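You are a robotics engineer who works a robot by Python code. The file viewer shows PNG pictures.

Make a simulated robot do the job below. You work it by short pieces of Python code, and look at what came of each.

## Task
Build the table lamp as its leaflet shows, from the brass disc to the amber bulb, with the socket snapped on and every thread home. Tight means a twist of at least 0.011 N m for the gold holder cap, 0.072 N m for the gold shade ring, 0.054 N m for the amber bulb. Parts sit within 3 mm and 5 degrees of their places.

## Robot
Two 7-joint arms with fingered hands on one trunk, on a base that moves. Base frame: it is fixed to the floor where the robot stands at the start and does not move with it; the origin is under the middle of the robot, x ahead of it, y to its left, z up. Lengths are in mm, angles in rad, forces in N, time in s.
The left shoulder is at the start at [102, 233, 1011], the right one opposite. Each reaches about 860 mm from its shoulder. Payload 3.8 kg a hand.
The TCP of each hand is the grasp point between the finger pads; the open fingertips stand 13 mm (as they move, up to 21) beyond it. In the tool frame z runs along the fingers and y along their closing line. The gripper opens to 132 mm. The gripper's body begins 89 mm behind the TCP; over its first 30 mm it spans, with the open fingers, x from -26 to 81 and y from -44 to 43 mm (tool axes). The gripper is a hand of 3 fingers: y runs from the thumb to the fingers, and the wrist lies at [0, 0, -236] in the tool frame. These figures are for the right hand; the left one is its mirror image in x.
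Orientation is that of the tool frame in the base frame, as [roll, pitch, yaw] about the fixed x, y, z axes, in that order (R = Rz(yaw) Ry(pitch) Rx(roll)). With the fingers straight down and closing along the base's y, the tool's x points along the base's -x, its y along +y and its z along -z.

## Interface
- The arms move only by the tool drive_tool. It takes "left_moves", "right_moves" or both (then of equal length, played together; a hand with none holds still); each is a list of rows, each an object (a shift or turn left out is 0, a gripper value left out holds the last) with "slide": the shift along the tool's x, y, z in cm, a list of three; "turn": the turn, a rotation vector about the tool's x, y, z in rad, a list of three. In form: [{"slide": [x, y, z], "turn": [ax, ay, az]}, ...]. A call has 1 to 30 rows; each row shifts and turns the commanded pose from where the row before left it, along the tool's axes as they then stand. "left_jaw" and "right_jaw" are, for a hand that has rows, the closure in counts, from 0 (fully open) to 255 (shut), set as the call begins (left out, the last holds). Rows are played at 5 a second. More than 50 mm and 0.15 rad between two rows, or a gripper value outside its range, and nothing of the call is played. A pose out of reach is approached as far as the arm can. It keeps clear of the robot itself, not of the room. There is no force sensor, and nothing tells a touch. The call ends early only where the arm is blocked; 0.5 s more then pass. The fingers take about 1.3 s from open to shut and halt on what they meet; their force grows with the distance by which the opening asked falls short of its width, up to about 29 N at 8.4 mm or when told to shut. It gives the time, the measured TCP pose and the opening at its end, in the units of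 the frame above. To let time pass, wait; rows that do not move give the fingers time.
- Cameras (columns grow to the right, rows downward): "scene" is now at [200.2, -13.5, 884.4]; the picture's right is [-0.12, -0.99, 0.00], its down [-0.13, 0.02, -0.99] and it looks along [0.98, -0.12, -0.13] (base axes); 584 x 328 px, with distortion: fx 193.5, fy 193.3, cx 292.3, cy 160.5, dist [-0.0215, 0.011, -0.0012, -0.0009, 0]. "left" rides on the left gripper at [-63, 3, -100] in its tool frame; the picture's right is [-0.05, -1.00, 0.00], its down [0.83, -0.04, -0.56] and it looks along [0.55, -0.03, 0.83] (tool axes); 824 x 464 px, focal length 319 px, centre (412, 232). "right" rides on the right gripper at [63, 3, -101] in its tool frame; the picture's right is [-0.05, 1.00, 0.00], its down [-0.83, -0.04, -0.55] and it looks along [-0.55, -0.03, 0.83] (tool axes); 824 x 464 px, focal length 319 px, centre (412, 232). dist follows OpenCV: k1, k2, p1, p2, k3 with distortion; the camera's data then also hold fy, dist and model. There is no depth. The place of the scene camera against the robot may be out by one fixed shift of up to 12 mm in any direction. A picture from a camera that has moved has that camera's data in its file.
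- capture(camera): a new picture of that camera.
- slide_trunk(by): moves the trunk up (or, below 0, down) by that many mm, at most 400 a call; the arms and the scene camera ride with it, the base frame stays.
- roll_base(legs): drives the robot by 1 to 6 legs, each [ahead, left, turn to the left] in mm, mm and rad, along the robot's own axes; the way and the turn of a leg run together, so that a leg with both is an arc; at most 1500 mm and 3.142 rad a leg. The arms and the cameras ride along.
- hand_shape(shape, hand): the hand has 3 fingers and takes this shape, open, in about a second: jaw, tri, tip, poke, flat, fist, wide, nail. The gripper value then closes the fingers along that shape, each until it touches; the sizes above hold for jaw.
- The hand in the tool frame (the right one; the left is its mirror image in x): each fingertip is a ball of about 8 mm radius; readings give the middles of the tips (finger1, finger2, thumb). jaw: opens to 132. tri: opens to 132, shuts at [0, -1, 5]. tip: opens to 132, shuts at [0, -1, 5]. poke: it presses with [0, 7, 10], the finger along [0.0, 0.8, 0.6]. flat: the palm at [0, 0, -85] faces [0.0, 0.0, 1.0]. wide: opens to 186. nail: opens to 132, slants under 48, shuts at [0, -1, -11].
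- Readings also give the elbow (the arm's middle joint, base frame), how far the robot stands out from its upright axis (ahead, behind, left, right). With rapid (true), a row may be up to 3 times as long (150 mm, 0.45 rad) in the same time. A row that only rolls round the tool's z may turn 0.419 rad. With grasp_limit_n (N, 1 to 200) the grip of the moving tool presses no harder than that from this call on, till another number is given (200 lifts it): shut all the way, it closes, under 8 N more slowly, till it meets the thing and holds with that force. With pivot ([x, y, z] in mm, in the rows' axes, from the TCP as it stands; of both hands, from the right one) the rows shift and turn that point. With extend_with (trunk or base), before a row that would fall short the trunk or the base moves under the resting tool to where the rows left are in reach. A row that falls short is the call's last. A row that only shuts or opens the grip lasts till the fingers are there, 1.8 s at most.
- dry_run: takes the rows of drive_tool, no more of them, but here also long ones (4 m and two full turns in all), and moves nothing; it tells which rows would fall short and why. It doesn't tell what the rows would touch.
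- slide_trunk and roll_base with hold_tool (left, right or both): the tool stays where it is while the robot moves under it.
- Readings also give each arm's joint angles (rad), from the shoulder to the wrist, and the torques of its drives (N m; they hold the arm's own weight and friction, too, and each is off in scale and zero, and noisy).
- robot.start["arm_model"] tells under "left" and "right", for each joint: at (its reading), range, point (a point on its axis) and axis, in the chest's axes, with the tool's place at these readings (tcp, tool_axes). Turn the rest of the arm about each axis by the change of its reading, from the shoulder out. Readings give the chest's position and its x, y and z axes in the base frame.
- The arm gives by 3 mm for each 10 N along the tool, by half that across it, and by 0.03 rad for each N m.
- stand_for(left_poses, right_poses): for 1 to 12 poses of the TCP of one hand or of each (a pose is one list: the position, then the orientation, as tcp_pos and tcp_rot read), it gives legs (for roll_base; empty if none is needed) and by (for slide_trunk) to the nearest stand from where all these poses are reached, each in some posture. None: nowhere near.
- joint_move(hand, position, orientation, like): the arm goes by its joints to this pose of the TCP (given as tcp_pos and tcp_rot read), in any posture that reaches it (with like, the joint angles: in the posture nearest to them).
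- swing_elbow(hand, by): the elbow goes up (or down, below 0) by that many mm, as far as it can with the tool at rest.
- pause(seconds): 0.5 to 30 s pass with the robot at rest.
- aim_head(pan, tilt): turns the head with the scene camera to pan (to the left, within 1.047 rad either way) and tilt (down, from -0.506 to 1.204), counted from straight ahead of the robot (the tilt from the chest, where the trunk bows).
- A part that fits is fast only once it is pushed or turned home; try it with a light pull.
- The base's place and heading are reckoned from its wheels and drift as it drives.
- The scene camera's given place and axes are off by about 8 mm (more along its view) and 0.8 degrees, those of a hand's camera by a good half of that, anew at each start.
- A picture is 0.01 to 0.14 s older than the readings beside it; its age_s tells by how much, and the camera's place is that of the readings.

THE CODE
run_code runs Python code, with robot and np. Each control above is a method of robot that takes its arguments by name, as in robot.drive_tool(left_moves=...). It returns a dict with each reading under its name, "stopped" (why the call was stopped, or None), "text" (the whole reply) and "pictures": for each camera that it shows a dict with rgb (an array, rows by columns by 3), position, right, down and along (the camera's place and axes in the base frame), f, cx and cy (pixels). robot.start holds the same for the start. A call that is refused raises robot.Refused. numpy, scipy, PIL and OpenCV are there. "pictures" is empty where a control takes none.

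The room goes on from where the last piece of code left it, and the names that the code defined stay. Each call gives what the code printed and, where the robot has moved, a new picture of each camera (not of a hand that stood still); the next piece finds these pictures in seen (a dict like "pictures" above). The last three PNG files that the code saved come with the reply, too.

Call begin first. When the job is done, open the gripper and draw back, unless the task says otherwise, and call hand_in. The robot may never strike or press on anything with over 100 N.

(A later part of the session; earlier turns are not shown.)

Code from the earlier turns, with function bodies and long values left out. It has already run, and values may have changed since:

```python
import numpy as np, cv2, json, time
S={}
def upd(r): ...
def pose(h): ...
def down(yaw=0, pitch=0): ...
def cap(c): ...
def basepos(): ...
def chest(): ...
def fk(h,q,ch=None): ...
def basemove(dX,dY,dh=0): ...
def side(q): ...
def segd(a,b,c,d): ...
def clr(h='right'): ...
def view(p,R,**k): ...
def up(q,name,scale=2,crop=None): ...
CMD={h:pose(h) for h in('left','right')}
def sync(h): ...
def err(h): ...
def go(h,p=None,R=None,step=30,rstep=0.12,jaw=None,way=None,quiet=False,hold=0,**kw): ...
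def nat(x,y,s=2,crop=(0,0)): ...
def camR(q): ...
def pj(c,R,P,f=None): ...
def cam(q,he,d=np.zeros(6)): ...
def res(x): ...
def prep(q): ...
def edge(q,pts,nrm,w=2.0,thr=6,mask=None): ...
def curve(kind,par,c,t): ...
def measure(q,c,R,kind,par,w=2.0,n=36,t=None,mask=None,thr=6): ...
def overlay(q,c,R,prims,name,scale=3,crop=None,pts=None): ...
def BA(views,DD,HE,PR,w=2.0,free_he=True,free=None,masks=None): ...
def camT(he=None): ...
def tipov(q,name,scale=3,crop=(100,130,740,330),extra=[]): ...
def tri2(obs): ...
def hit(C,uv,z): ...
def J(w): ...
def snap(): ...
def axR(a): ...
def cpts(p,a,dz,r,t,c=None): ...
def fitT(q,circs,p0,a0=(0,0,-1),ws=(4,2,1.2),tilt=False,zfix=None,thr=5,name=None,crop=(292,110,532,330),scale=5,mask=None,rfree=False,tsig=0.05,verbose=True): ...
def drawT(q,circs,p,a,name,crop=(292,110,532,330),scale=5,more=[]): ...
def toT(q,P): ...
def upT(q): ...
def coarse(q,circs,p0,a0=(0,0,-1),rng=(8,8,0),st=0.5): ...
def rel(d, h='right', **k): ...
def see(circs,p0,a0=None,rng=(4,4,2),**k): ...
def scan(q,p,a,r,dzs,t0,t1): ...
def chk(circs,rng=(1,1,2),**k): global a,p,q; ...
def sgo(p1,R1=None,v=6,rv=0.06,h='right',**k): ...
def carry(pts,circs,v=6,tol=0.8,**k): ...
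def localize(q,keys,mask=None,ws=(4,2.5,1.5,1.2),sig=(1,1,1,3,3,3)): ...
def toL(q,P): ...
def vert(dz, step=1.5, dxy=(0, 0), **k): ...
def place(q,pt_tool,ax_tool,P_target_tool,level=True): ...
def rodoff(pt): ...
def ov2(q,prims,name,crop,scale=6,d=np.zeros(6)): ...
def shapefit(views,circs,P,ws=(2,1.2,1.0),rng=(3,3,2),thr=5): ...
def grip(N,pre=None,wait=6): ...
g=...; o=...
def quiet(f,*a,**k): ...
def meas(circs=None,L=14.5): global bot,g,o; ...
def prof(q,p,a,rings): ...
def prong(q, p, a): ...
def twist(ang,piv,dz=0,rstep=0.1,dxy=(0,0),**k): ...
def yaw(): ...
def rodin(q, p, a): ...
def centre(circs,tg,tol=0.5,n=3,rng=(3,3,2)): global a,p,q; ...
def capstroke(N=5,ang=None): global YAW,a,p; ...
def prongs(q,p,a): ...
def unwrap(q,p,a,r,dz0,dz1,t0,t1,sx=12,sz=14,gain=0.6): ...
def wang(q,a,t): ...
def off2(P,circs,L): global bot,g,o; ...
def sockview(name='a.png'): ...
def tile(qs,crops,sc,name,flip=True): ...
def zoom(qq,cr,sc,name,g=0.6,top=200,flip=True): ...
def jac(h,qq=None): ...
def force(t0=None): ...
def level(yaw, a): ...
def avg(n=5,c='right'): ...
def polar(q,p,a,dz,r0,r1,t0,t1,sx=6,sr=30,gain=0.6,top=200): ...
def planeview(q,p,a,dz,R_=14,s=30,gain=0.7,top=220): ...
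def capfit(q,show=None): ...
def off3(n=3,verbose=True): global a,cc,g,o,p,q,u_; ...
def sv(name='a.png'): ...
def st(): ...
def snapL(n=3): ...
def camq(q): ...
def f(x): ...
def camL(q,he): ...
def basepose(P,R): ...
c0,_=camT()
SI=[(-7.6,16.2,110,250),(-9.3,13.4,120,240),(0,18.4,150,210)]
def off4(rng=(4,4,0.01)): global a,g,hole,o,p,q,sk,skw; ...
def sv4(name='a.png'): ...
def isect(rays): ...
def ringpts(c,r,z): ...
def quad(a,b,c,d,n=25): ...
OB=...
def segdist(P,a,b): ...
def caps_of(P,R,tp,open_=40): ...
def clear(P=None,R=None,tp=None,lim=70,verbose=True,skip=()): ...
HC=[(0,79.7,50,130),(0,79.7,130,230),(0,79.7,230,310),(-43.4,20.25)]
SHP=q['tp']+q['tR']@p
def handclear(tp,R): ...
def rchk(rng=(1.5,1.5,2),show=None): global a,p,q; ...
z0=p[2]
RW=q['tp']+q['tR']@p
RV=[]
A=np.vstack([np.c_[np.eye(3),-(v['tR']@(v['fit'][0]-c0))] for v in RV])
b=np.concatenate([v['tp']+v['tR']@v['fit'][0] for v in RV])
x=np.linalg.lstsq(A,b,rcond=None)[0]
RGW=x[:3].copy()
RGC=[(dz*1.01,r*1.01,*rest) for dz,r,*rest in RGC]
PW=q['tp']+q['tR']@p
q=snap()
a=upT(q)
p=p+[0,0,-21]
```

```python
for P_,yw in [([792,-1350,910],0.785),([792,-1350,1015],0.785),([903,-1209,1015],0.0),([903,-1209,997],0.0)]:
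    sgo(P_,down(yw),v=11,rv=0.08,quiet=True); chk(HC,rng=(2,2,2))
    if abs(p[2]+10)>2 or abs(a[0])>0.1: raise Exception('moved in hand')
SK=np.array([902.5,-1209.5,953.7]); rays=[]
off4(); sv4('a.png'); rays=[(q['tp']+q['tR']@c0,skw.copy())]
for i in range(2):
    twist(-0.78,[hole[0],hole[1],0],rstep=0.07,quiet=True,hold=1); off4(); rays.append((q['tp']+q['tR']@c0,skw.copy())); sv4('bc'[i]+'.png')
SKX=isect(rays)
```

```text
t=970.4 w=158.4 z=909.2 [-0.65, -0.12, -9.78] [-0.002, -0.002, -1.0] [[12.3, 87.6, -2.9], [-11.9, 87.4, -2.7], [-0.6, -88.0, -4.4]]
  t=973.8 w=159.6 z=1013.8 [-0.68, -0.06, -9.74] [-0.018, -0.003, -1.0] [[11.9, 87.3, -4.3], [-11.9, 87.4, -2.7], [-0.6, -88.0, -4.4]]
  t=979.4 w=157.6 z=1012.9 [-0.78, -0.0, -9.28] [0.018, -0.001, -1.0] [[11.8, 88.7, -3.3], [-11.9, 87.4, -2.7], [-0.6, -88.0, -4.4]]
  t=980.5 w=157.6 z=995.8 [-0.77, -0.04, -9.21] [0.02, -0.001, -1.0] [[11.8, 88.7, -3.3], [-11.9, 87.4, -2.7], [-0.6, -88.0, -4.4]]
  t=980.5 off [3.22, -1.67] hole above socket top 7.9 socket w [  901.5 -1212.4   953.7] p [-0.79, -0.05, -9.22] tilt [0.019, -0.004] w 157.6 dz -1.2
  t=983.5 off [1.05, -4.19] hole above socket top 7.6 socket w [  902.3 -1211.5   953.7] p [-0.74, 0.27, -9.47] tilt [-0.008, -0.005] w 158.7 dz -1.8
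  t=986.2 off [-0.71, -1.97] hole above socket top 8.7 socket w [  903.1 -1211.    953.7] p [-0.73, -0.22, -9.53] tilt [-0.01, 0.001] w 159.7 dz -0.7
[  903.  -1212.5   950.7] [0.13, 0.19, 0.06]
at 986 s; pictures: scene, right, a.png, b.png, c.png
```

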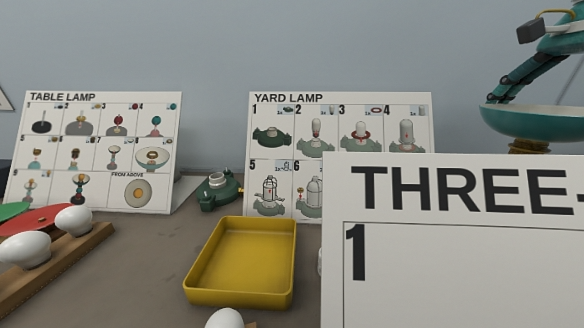

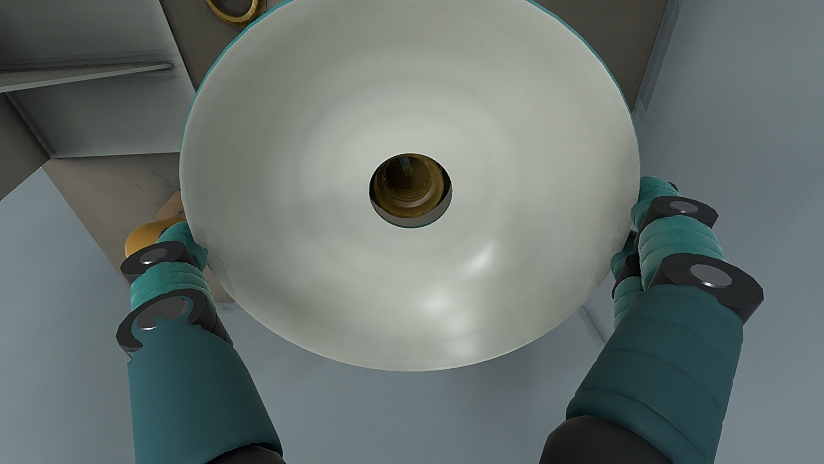

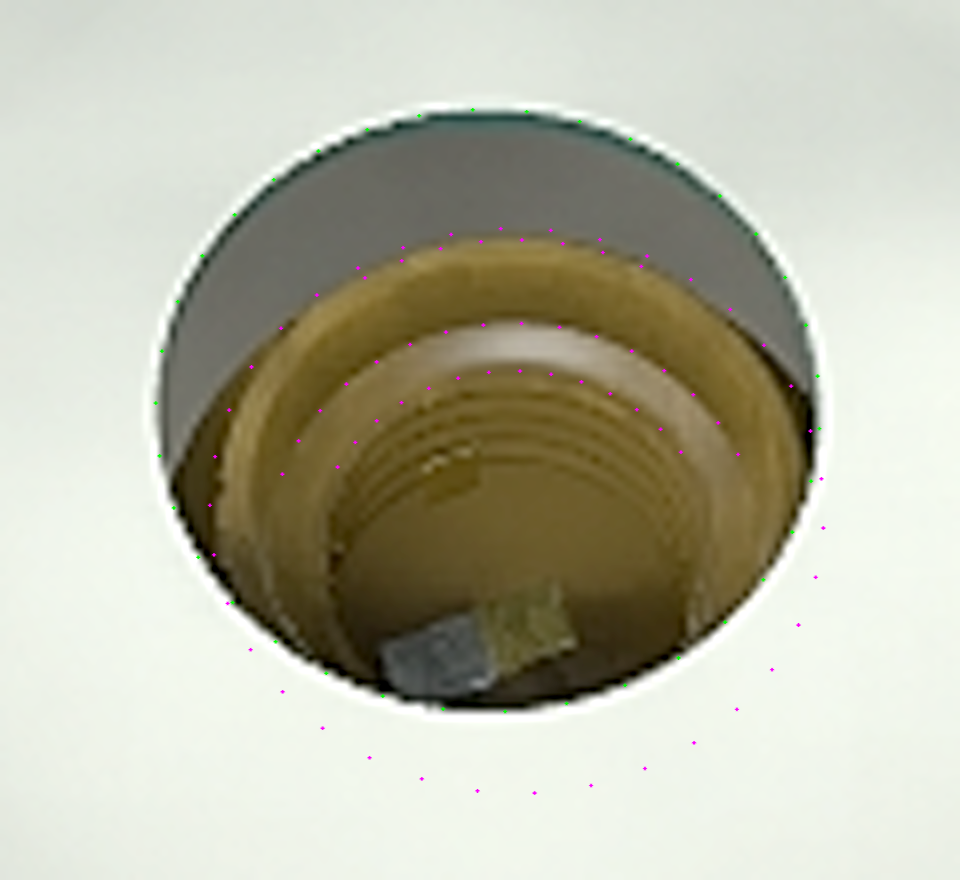

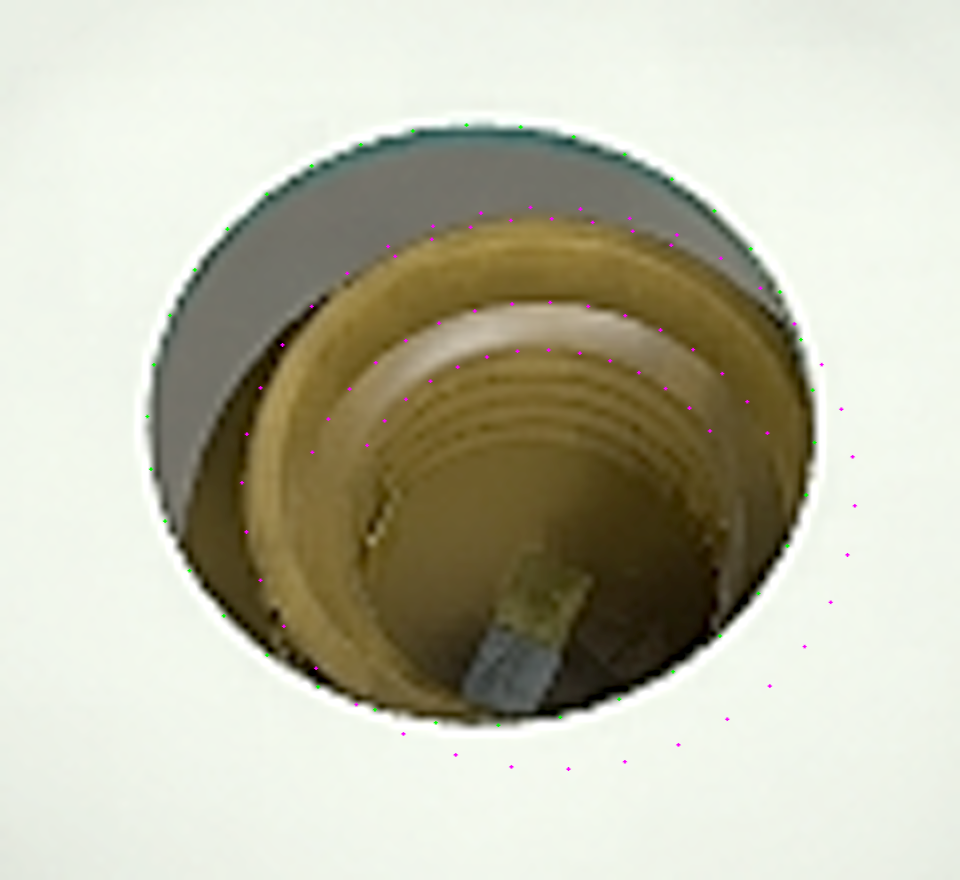

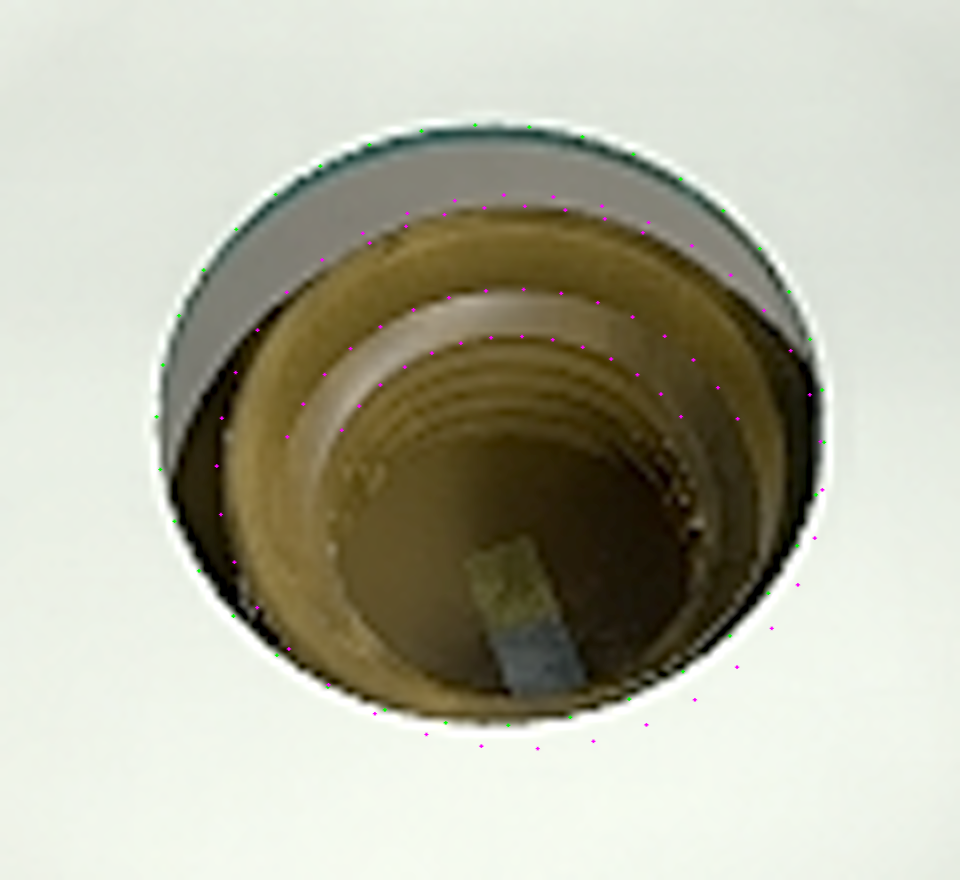

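```python
SK=np.array([902.8,-1211.7,952.8]); off4(rng=(2,2,0.01))
for i in range(18):
    if g<1: HC=[(0,79.7,50,130),(0,79.7,130,230),(0,79.7,230,310),(-43.4,20.25,-80,80)]
    gain=0.7 if g>3 else 0.4
    vert(-2.0 if g>5 else -1.5,dxy=np.clip(o[:2]*gain,-1.2,1.2),quiet=True,hold=1); off4(rng=(2,2,0.01)); SK[:2]=0.6*SK[:2]+0.4*skw[:2]
    dz=pose('right')[0][2]-CMD['right'][0][2]
    if p[2]<-10.7 or abs(a[0])>0.06 or (dz>2.2): break
sv4()
```

```text
t=986.2 off [-1.22, -2.02] hole above socket top 9.6 socket w [  903.  -1211.6   952.8] p [-0.73, -0.22, -9.53] tilt [-0.009, 0.001] w 159.7 dz -0.7
  t=987.1 off [-0.41, 0.16] hole above socket top 6.7 socket w [  902.2 -1210.6   952.8] p [-0.77, -0.19, -9.55] tilt [-0.011, 0.002] w 159.7 dz -1.6
  t=987.8 off [-0.98, -1.12] hole above socket top 5.3 socket w [  902.1 -1211.5   952.8] p [-0.76, -0.2, -9.54] tilt [-0.01, 0.001] w 159.7 dz -1.0
  t=988.6 off [0.92, 0.8] hole above socket top 2.2 socket w [  901.3 -1210.6   952.8] p [-0.75, -0.19, -9.51] tilt [-0.008, 0.001] w 159.7 dz -2.1
  t=989.3 off [-0.2, 0.35] hole above socket top 0.6 socket w [  902.3 -1210.9   952.8] p [-0.75, -0.18, -9.49] tilt [-0.008, 0.001] w 159.7 dz -2.2
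  t=990.0 off [0.24, -1.07] hole above socket top -0.6 socket w [  902.9 -1210.5   952.8] p [-0.79, -0.16, -9.43] tilt [-0.0, 0.004] w 159.1 dz -1.8
  t=990.7 off [0.53, -0.12] hole above socket top -2.3 socket w [  903.2 -1211.5   952.8] p [-0.7, -0.13, -9.26] tilt [0.004, 0.0] w 158.5 dz -1.9
  t=991.4 off [0.46, -0.24] hole above socket top -3.2 socket w [  902.5 -1212.1   952.8] p [-0.69, -0.16, -9.27] tilt [0.004, 0.0] w 158.5 dz -1.3
  t=992.1 off [0.76, -0.28] hole above socket top -5.3 socket w [  903.5 -1209.6   952.8] p [-0.71, -0.15, -9.27] tilt [0.003, 0.0] w 158.5 dz -1.9
  t=992.9 off [-0.57, -0.47] hole above socket top -6.2 socket w [  903.5 -1211.7   952.8] p [-0.74, -0.02, -9.23] tilt [0.009, 0.003] w 158.5 dz -1.2
  t=993.7 off [-0.62, 0.48] hole above socket top -6.9 socket w [  902.8 -1211.4   952.8] p [-0.73, -0.01, -9.19] tilt [0.007, 0.001] w 158.5 dz -0.4
  t=994.4 off [-0.08, 0.36] hole above socket top -10.0 socket w [  902.7 -1211.3   952.8] p [-0.74, -0.09, -9.22] tilt [0.005, -0.0] w 158.5 dz -2.0
  t=995.1 off [-0.93, 0.17] hole above socket top -9.7 socket w [  901.9 -1211.5   952.8] p [-0.75, -0.02, -9.31] tilt [0.002, 0.001] w 158.5 dz -0.3
  t=995.8 off [-0.48, 0.1] hole above socket top -9.6 socket w [  902.5 -1211.6   952.8] p [-0.68, -0.03, -9.52] tilt [-0.001, 0.0] w 158.5 dz 1.1
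  t=996.7 off [-0.44, 0.11] hole above socket top -9.6 socket w [  902.4 -1211.5   952.8] p [-0.72, -0.07, -9.92] tilt [-0.005, -0.0] w 158.7 dz 2.2
at 997 s; pictures: scene, right, a.png
```

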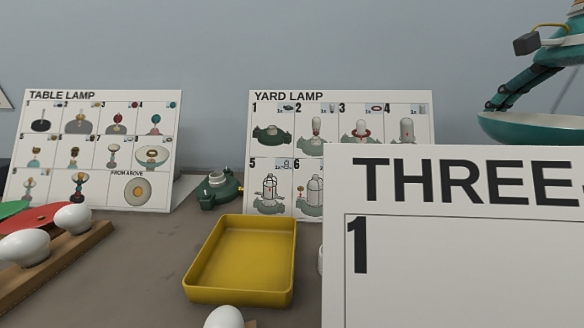

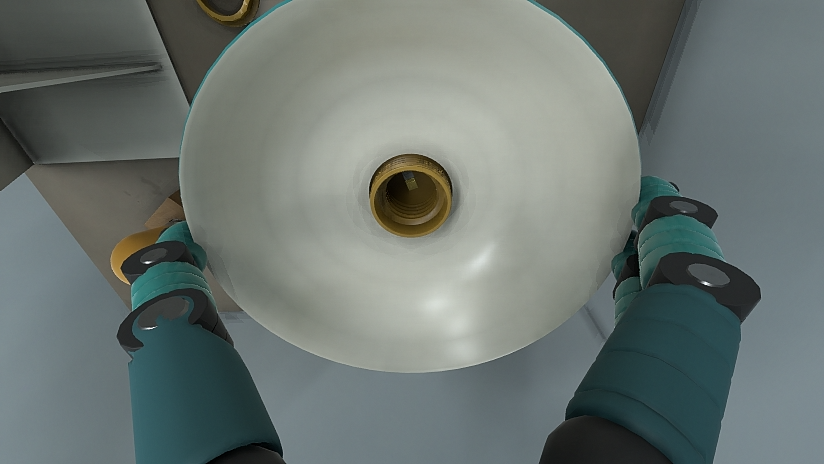

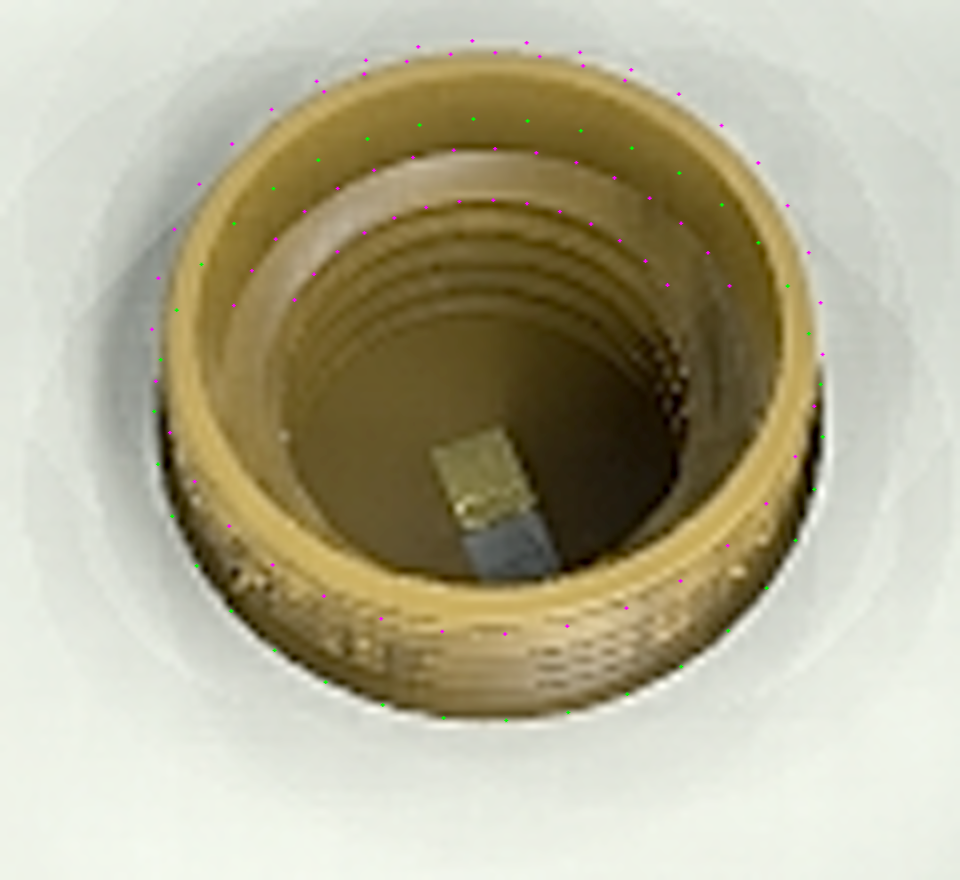

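```python
go('right',jaw=25,quiet=True,hold=3); go('right',jaw=0,grasp_limit_n=200,quiet=True,hold=4)
vert(25,step=5,quiet=True); p=p+[0,0,23]; off4(rng=(2,2,0.01)); rimW=q['tp']+q['tR']@p
s1_,_=fitT(q,[(0,16.7,-90,90)]+SI,sk,upT(q),ws=(1.5,1.0),thr=3); print('rim',rimW,'socket top',q['tp']+q['tR']@s1_); sv4()
vert(50,step=10,quiet=True); upd(robot.hand_shape(shape='jaw',hand='right')); go('right',jaw=J(66),quiet=True,hold=2)
LAMP=rimW[:2].copy()
OB['shade']=np.vstack([ringpts(LAMP,r,z) for r,z in [(81,986),(76,975),(66,962),(50,950),(30,942),(60,986),(30,986)]]); clear()
```

```text
t=1000.9 off [-0.48, 0.08] hole above socket top -9.8 socket w [  903.3 -1211.3   952.8] p [0.26, -0.65, 13.42] tilt [-0.003, 0.0] w 185.3 dz 0.3
  fit p [-0.01, -0.45, 46.43] axis [0.006, -0.004, -1.0] r  [(0, 32, 0.2), (1, 24, 0.45), (2, 20, 0.28), (3, 12, 0.34)]
rim [  903.2 -1211.    986.4] socket top [  903.3 -1211.    953.4]
   E [  631.6 -1334.6  1262.7] W [  903.3 -1212.1  1286.2] f1/shade 45 f2/shade 54
at 1005 s; pictures: scene, right, a.png
```

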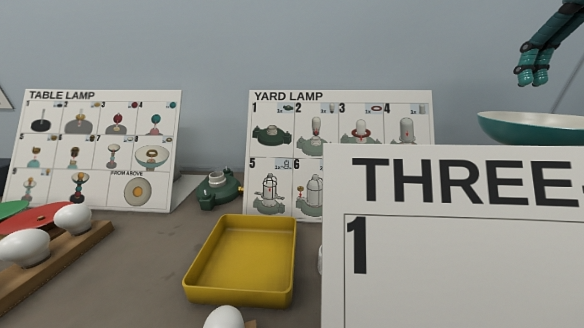

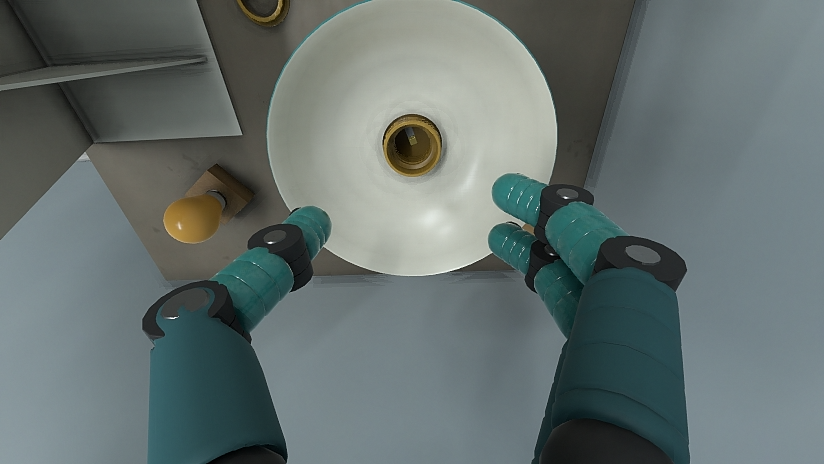

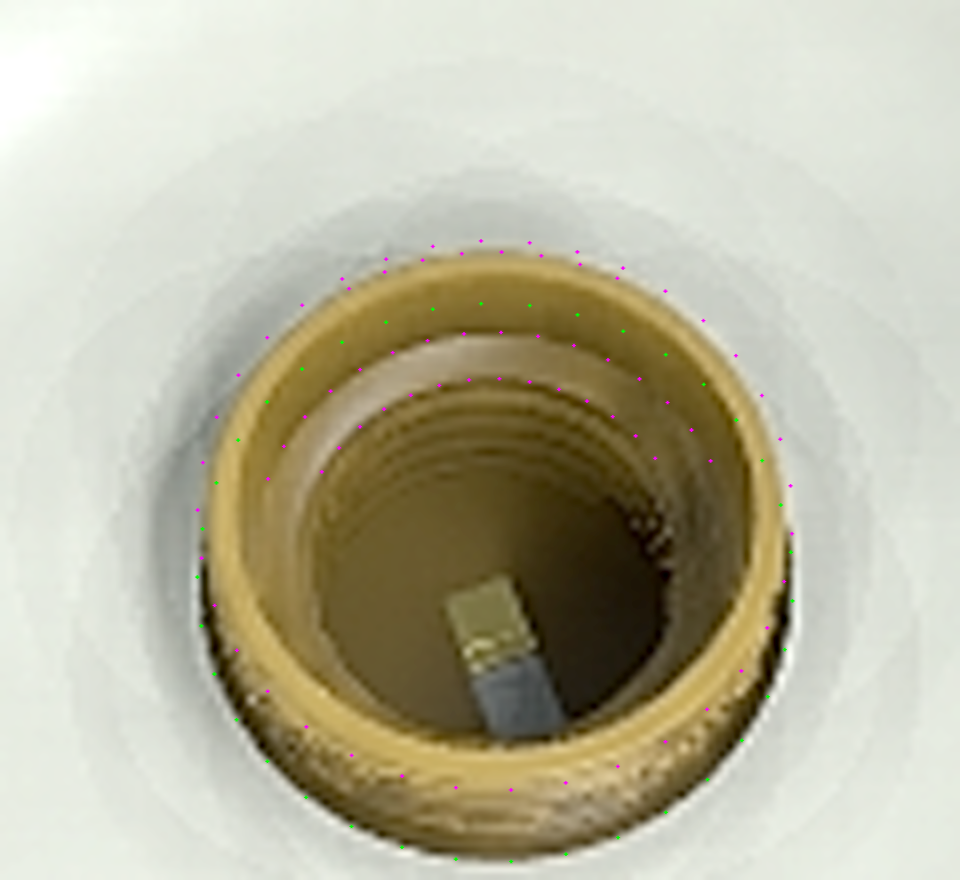

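```python
for P_ in ([770,-1118,1040],[757,-1114,940],[756,-1114,850],[755,-1114,792]):
    sgo(P_,down(-1.57),v=14,quiet=True); m=clear(lim=55)
    if m<15: raise Exception('tight')
q=snap(); p=toT(q,RGW); a=upT(q); centre(RGC,np.array([-0.3,1.8,12.]),n=2)
for i in range(9):
    vert(-1.3,dxy=np.clip((p[:2]-[-0.3,1.8])*0.5,-0.7,0.7),quiet=True,hold=1); p=p-[0,0,1]; rchk(); dz=pose('right')[0][2]-CMD['right'][0][2]
    if (dz>2 and p[2]<7) or p[2]<3.5: break
vert(1.0,quiet=True,hold=1); grip(5,pre=54); rchk()
vert(5,step=1.5,quiet=True,hold=1); rchk(show='a.png')
```

```text
E [  580.3 -1349.   1295.5] W [  772.5 -1120.9  1274.5] f1/shade 52
   E [  598.8 -1347.8  1277.1] W [  758.  -1116.1  1175.2] f1/shade 36 handY/3light 51
   E [  630.  -1343.9  1231.5] W [  758.2 -1116.2  1086.2] handY/shade 44 hand/shade 53
   E [  645.5 -1337.2  1193.5] W [  754.7 -1114.3  1027. ] fore/3light 48
  centred [-0.45, 2.38, 12.22]
  t=1019.7 w=65.5 p [0.33, 1.15, 11.09] a [0.005, -0.003, -1.0] tilt [0.003, -0.0] world [  754.  -1113.1   769.9] dz 1.5
  t=1020.5 w=65.5 p [-0.05, 2.02, 9.7] a [0.003, 0.002, -1.0] tilt [0.001, 0.005] world [  754.7 -1113.2   767.9] dz -0.6
  t=1021.1 w=65.5 p [-0.94, 2.07, 7.31] a [0.007, -0.002, -1.0] tilt [0.007, 0.002] world [  753.2 -1114.8   768.5] dz -1.1
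  t=1021.6 w=65.5 p [-0.1, 0.85, 7.64] a [0.004, -0.001, -1.0] tilt [0.002, 0.002] world [  753.6 -1114.4   768.7] dz 0.7
  t=1022.5 w=65.5 p [0.02, 1.63, 6.69] a [0.007, -0.004, -1.0] tilt [0.005, -0.002] world [  754.3 -1115.    767.9] dz 0.3
  t=1023.0 w=65.5 p [-0.18, 1.5, 5.99] a [0.005, 0.002, -1.0] tilt [0.003, 0.002] world [  754.  -1114.2   768. ] dz 1.0
  t=1023.7 w=64.9 p [-0.12, 1.36, 5.48] a [0.006, 0.005, -1.0] tilt [0.005, 0.0] world [  754.3 -1114.1   768.1] dz 1.9
  t=1024.6 w=65.6 p [-0.29, 1.66, 5.41] a [0.004, 0.006, -1.0] tilt [0.006, -0.0] world [  754.3 -1114.2   768.1] dz 3.1
  grip 40.4 [[11.7, 28.8, 5.2], [-11.5, 29.0, 5.0], [0.1, -27.6, 4.2]]
  t=1027.5 w=40.4 p [-0.26, 2.08, 5.66] a [0.005, 0.004, -1.0] tilt [0.006, 0.001] world [  754.8 -1113.4   767.5] dz 1.8
  t=1029.0 w=40.4 p [-0.16, 1.71, 5.93] a [0.004, 0.004, -1.0] tilt [0.002, 0.006] world [  753.4 -1113.9   771.6] dz 1.1
at 1029 s; pictures: scene, right, a.png
```

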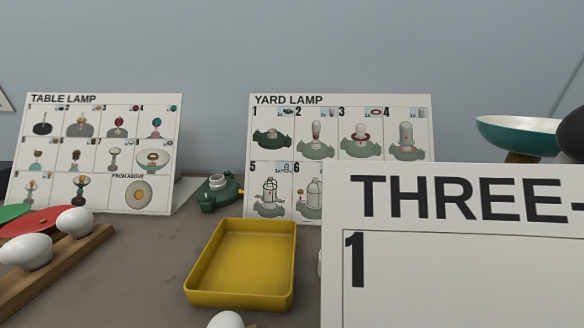

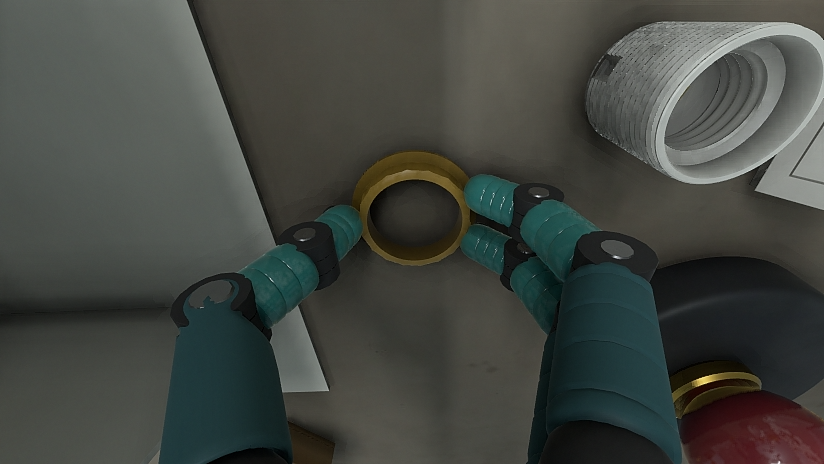

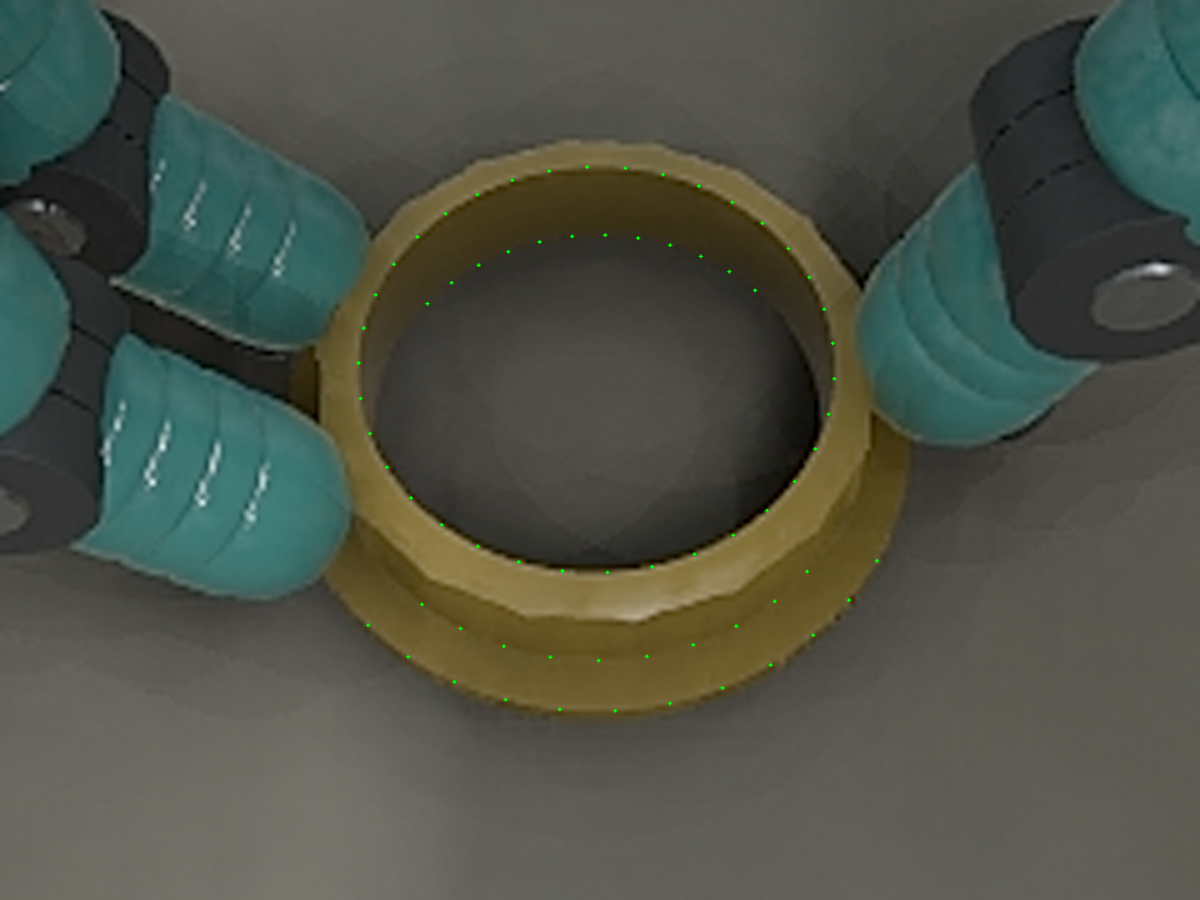

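```python
z0=p[2]
for P_,yw in [([756,-1114,850],-1.57),([757,-1114,940],-1.57),([770,-1120,1020],-1.57),([860,-1185,1022],-0.5),([903,-1211,1012],1.6),([903,-1211,982],1.6)]:
    if S['right_grip_width']<35 or abs(p[2]-z0)>1: raise Exception('lost or creeping')
    sgo(P_,down(yw),v=10,rv=0.11,quiet=True); rchk()
SK=np.array([903.3,-1211,953.4]); print(S['right_joint angles'])
def off5(show=None,rng=(2,2,0.01),cs=None):
    global o,g,sk,skw
    quiet(rchk); u=upT(q); s0=toT(q,SK); cs=cs or SI
    s1=coarse(q,cs,s0,u,rng); sk,_=fitT(q,cs,s1,u,ws=(1.5,1.0),zfix=s0[2],thr=3,verbose=False); skw=q['tp']+q['tR']@sk
    d=sk-(p-10.6*a); o=d-u*(d@u); g=-d@u
    print('  t=%.1f off'%S['time_s'],np.round(o[:2],2).tolist(),'ring bottom above neck top %.1f'%g,'socket w',skw,'p',np.round(p,2).tolist(),'tilt',np.round((a-u)[:2],3).tolist(),'w',S['right_grip_width'],'dz %.1f'%(pose('right')[0][2]-CMD['right'][0][2]),'tq7',S['right_joint torques'][6])
    if show: drawT(q,RGC,p,a,show,(332,190,492,330),7,more=[(cs+[(0,16.7)],sk,u)])
off5('a.png',rng=(3,3,0.01))
```

```text
t=1031.8 w=40.8 p [-0.12, 1.77, 5.49] a [-0.008, 0.015, -1.0] tilt [-0.01, 0.017] world [  757.2 -1116.2   844.7] dz 0.2
  t=1035.3 w=40.8 p [-0.08, 1.78, 5.48] a [-0.01, 0.016, -1.0] tilt [-0.012, 0.018] world [  758.9 -1114.7   935.1] dz 0.6
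  t=1038.3 w=40.8 p [-0.05, 1.98, 5.58] a [0.004, 0.021, -1.0] tilt [0.002, 0.022] world [  772.4 -1120.6  1013.8] dz -0.6
  t=1042.4 w=40.8 p [0.13, 2.05, 5.4] a [0.002, 0.022, -1.0] tilt [0.004, 0.022] world [  862.  -1185.7  1017.3] dz 0.7
  t=1048.7 w=41.2 p [0.02, 1.26, 5.39] a [0.012, 0.014, -1.0] tilt [0.012, 0.013] world [  900.3 -1211.4  1006.1] dz -0.5
  t=1050.3 w=41.2 p [-0.04, 1.24, 5.5] a [0.014, 0.013, -1.0] tilt [0.014, 0.012] world [  902.4 -1211.2   976. ] dz -0.5
[1.054, 1.761, -0.988, 1.62, 1.794, -1.44, -2.642]
  t=1050.3 off [0.23, -0.06] ring bottom above neck top 12.0 socket w [  902.6 -1211.3   953.4] p [-0.04, 1.24, 5.51] tilt [0.014, 0.012] w 41.2 dz -0.5 tq7 0.08
at 1050 s; pictures: scene, right, a.png
```

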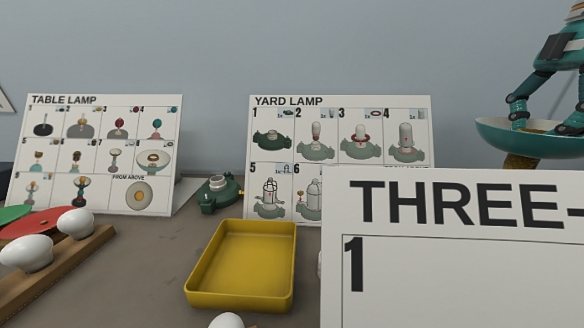

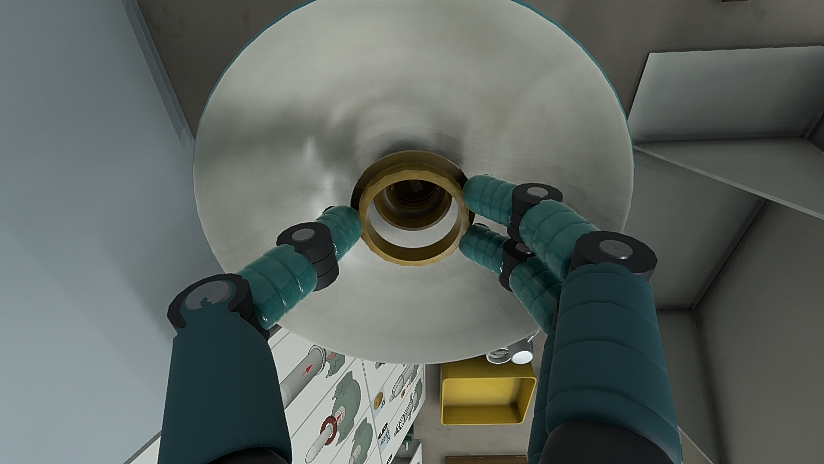

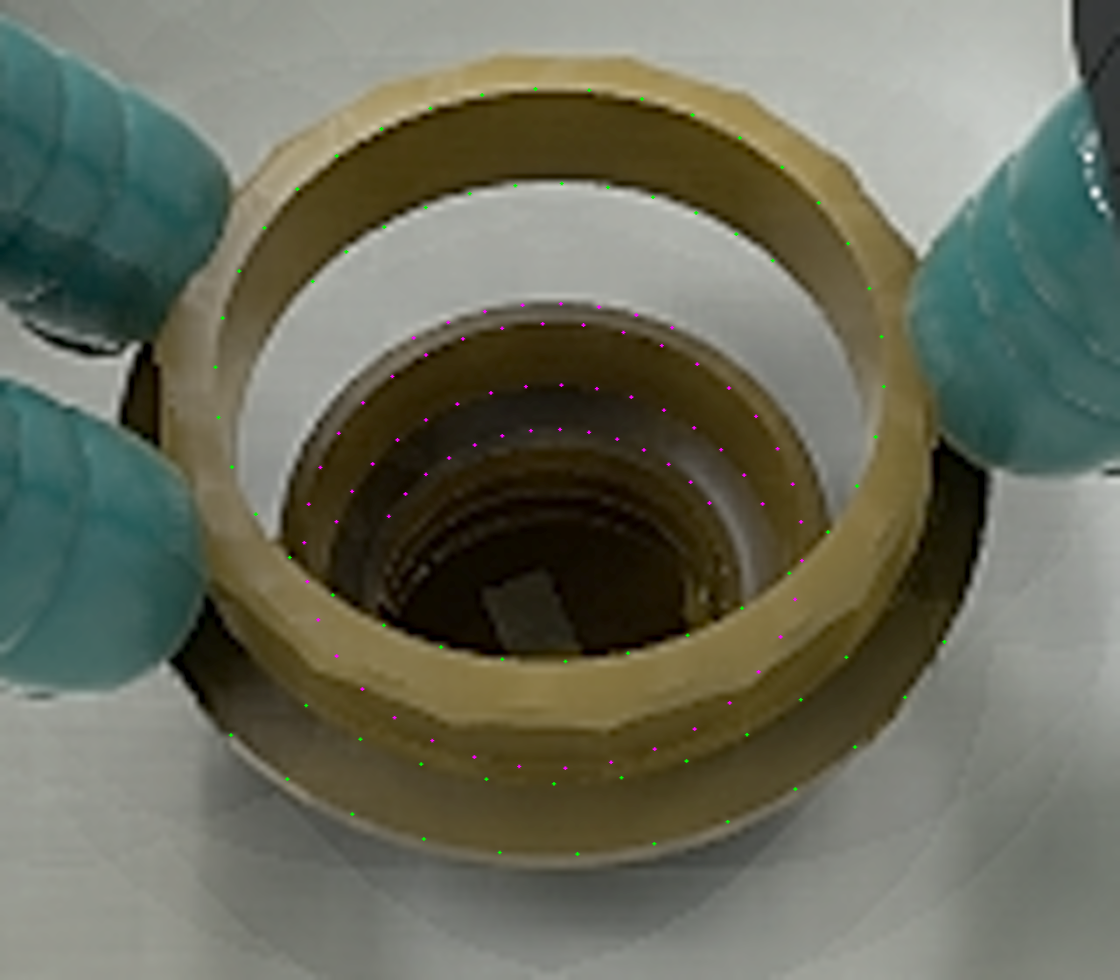

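```python
Rl=level(1.6,a); bot=CMD['right'][0]+CMD['right'][1]@(p-10.6*a)
sgo(bot+[0,0,-5]-Rl@(p-10.6*a),Rl,v=2,quiet=True); off5()
for i in range(10):
    gain=0.7 if g>2 else 0.4
    vert(-1.5 if g>3 else -1.0,dxy=np.clip(o[:2]*gain,-0.8,0.8),quiet=True,hold=1)
    if g<3: RGC=[(0,19.6),(-8.94,27.23,-45,55),(-8.64,23.23,-40,45)]
    off5(); SK[:2]=0.6*SK[:2]+0.4*skw[:2]
    dz=pose('right')[0][2]-CMD['right'][0][2]
    if dz>1.6 and g<1 or abs(a[0])>0.05: break
off5('a.png')
```

```text
t=1051.5 off [0.77, 0.3] ring bottom above neck top 7.4 socket w [  902.8 -1212.8   953.4] p [-0.09, 1.24, 5.61] tilt [0.001, 0.006] w 41.2 dz 0.0 tq7 0.1
  t=1052.2 off [-0.07, 0.59] ring bottom above neck top 5.7 socket w [  902.1 -1212.3   953.4] p [-0.09, 1.23, 5.63] tilt [0.002, 0.004] w 41.2 dz -0.1 tq7 0.09
  t=1052.9 off [-0.14, -0.84] ring bottom above neck top 4.7 socket w [  901.1 -1212.4   953.4] p [-0.13, 1.23, 5.69] tilt [0.001, 0.006] w 41.2 dz 0.4 tq7 0.09
  t=1053.6 off [0.41, -0.96] ring bottom above neck top 2.4 socket w [  903.  -1212.    953.4] p [-0.09, 1.25, 5.62] tilt [0.0, 0.006] w 41.2 dz -0.5 tq7 0.06
  t=1054.3 off [-0.12, -0.06] ring bottom above neck top 2.9 socket w [  902.5 -1212.1   953.4] p [-0.02, 1.26, 5.49] tilt [-0.011, 0.006] w 41.2 dz 0.9 tq7 0.08
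  t=1054.9 off [0.12, 0.12] ring bottom above neck top 1.4 socket w [  903.1 -1212.1   953.4] p [0.05, 1.28, 5.4] tilt [-0.012, 0.006] w 41.2 dz 0.3 tq7 0.06
  t=1055.5 off [-0.91, 0.15] ring bottom above neck top 1.3 socket w [  901.8 -1212.    953.4] p [0.07, 1.26, 5.38] tilt [-0.012, 0.004] w 41.2 dz 1.2 tq7 0.07
  t=1056.2 off [0.37, 0.24] ring bottom above neck top -0.4 socket w [  901.9 -1212.    953.4] p [-0.25, 1.43, 5.61] tilt [0.003, 0.004] w 41.2 dz 0.7 tq7 0.08
  t=1056.7 off [-0.66, 0.15] ring bottom above neck top 0.1 socket w [  902.9 -1212.    953.4] p [-0.28, 1.47, 5.4] tilt [0.003, 0.007] w 41.2 dz 2.0 tq7 0.05
  t=1056.7 off [-0.67, 0.14] ring bottom above neck top 0.1 socket w [  902.9 -1212.    953.4] p [-0.25, 1.48, 5.36] tilt [0.002, 0.007] w 41.2 dz 2.0 tq7 0.05
at 1057 s; pictures: scene, right, a.png
```

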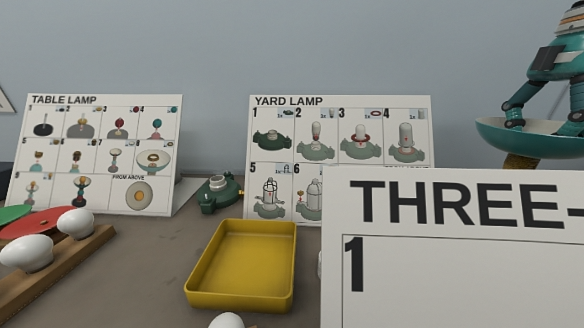

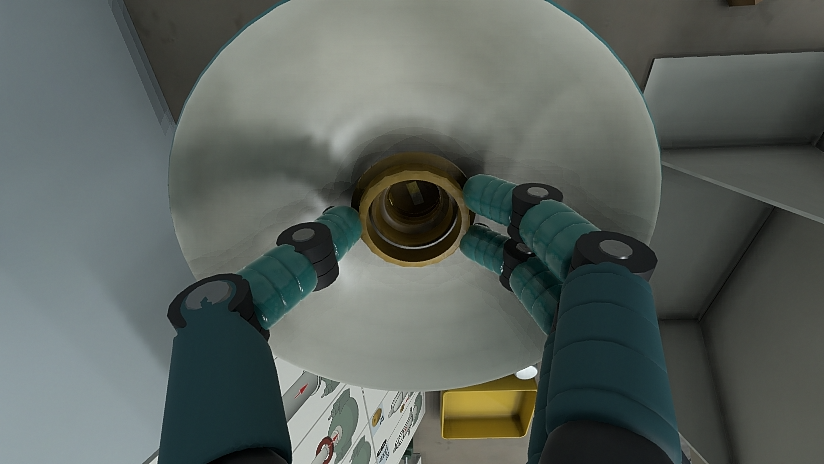

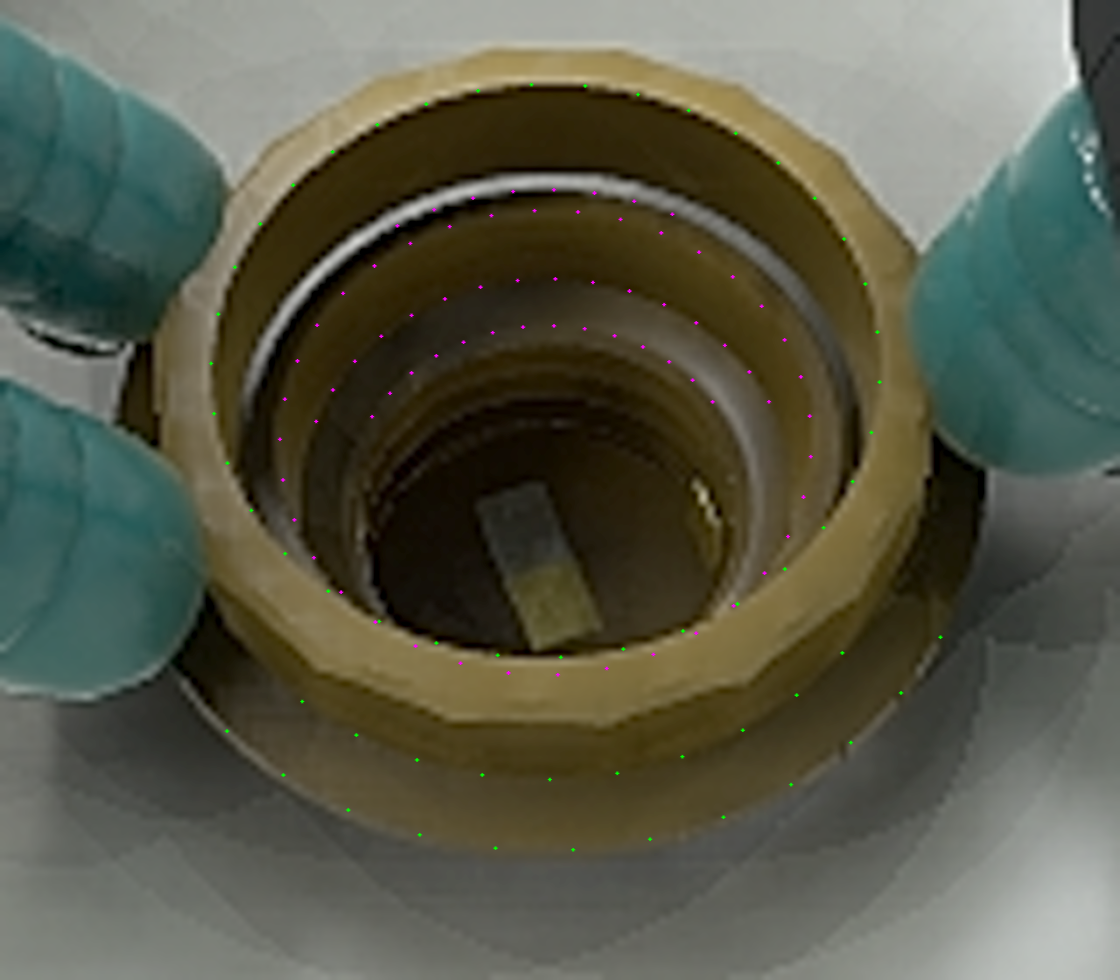

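```python
def flute(q,p,a,n=16,t0=135,t1=225):
    c,R=camT(); ts=np.radians(np.arange(t0,t1,0.5)); rs=np.arange(21.5,25,0.05); A=axR(a); Tt,Rr=np.meshgrid(ts,rs)
    P=p+np.stack([Rr*np.cos(Tt),Rr*np.sin(Tt),0*Rr],-1).reshape(-1,3)@A.T
    u=pj(c,R,P).reshape(*Rr.shape,2).astype(np.float32); im=cv2.remap(q['rgb'].astype(np.float32),u[...,0],u[...,1],cv2.INTER_CUBIC)
    y=(im[...,0]-im[...,2]); y=np.clip((y-y[-8:].mean(0))/(y[:8].mean(0)-y[-8:].mean(0)),0,1); r=21.5+y.sum(0)*0.05
    X=np.c_[np.cos(n*ts),np.sin(n*ts),np.ones_like(ts),ts-np.pi,(ts-np.pi)**2]; k=np.linalg.lstsq(X,r,rcond=None)[0]
    return round(float(np.degrees(np.arctan2(k[1],k[0]))/n),1),round(float(np.hypot(k[0],k[1])),2)
print([(n,flute(q,p,a,n)) for n in (14,15,16,17,18,20)])
YAW=1.6
for i in range(6):
    twist(-0.9,[p[0],p[1],0],dz=-0.36,rstep=0.1,dxy=np.clip(o[:2]*0.3,-0.3,0.3),quiet=True); YAW-=0.9; off5(); print('     yaw %.1f flute'%YAW,flute(q,p,a),'ring top z %.1f'%(q['tp']+q['tR']@p)[2])
    if abs(a[0]-upT(q)[0])>0.05 or abs(a[1]-upT(q)[1])>0.05 or S['right_grip_width']<36: break
off5('a.png')
```

```text
[(14, (7.6, 0.01)), (15, (-5.1, 0.05)), (16, (6.2, 0.1)), (17, (-4.9, 0.13)), (18, (5.3, 0.14)), (20, (4.4, 0.08))]
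  t=1058.9 off [1.27, -0.06] ring bottom above neck top -3.0 socket w [  901.7 -1213.3   953.4] p [-0.16, 1.84, 5.66] tilt [-0.004, -0.004] w 40.7 dz -0.5 tq7 0.1
     yaw 0.7 flute (6.4, 0.09) ring top z 961.0
  t=1061.0 off [0.51, -0.01] ring bottom above neck top -2.5 socket w [  903.5 -1211.    953.4] p [-0.05, 1.65, 6.01] tilt [-0.001, 0.002] w 40.7 dz 0.7 tq7 0.1
     yaw -0.2 flute (6.0, 0.09) ring top z 961.5
  t=1063.1 off [0.78, -0.0] ring bottom above neck top -3.2 socket w [  901.7 -1210.5   953.4] p [0.03, 0.94, 5.91] tilt [-0.002, 0.006] w 40.7 dz 0.3 tq7 0.08
     yaw -1.1 flute (6.7, 0.09) ring top z 960.8
  t=1065.2 off [0.64, -0.0] ring bottom above neck top -3.4 socket w [  902.3 -1210.9   953.4] p [0.68, 1.06, 6.44] tilt [-0.006, 0.003] w 41.1 dz 0.9 tq7 0.1
     yaw -2.0 flute (7.2, 0.09) ring top z 960.6
  t=1067.3 off [1.13, -0.01] ring bottom above neck top -4.5 socket w [  903.7 -1211.3   953.4] p [0.75, 1.04, 7.21] tilt [-0.003, -0.004] w 40.8 dz 1.0 tq7 0.1
     yaw -2.9 flute (7.5, 0.1) ring top z 959.5
  t=1069.4 off [2.1, 0.19] ring bottom above neck top -4.3 socket w [  903.1 -1213.4   953.4] p [0.68, 0.91, 7.32] tilt [-0.012, -0.002] w 40.3 dz 1.7 tq7 0.1
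     yaw -3.8 flute (8.7, 0.1) ring top z 959.7
  t=1069.4 off [2.14, 0.29] ring bottom above neck top -4.4 socket w [  903.  -1213.5   953.4] p [0.63, 0.9, 7.39] tilt [-0.011, -0.003] w 40.3 dz 1.7 tq7 0.1
at 1069 s; pictures: scene, right, a.png
```

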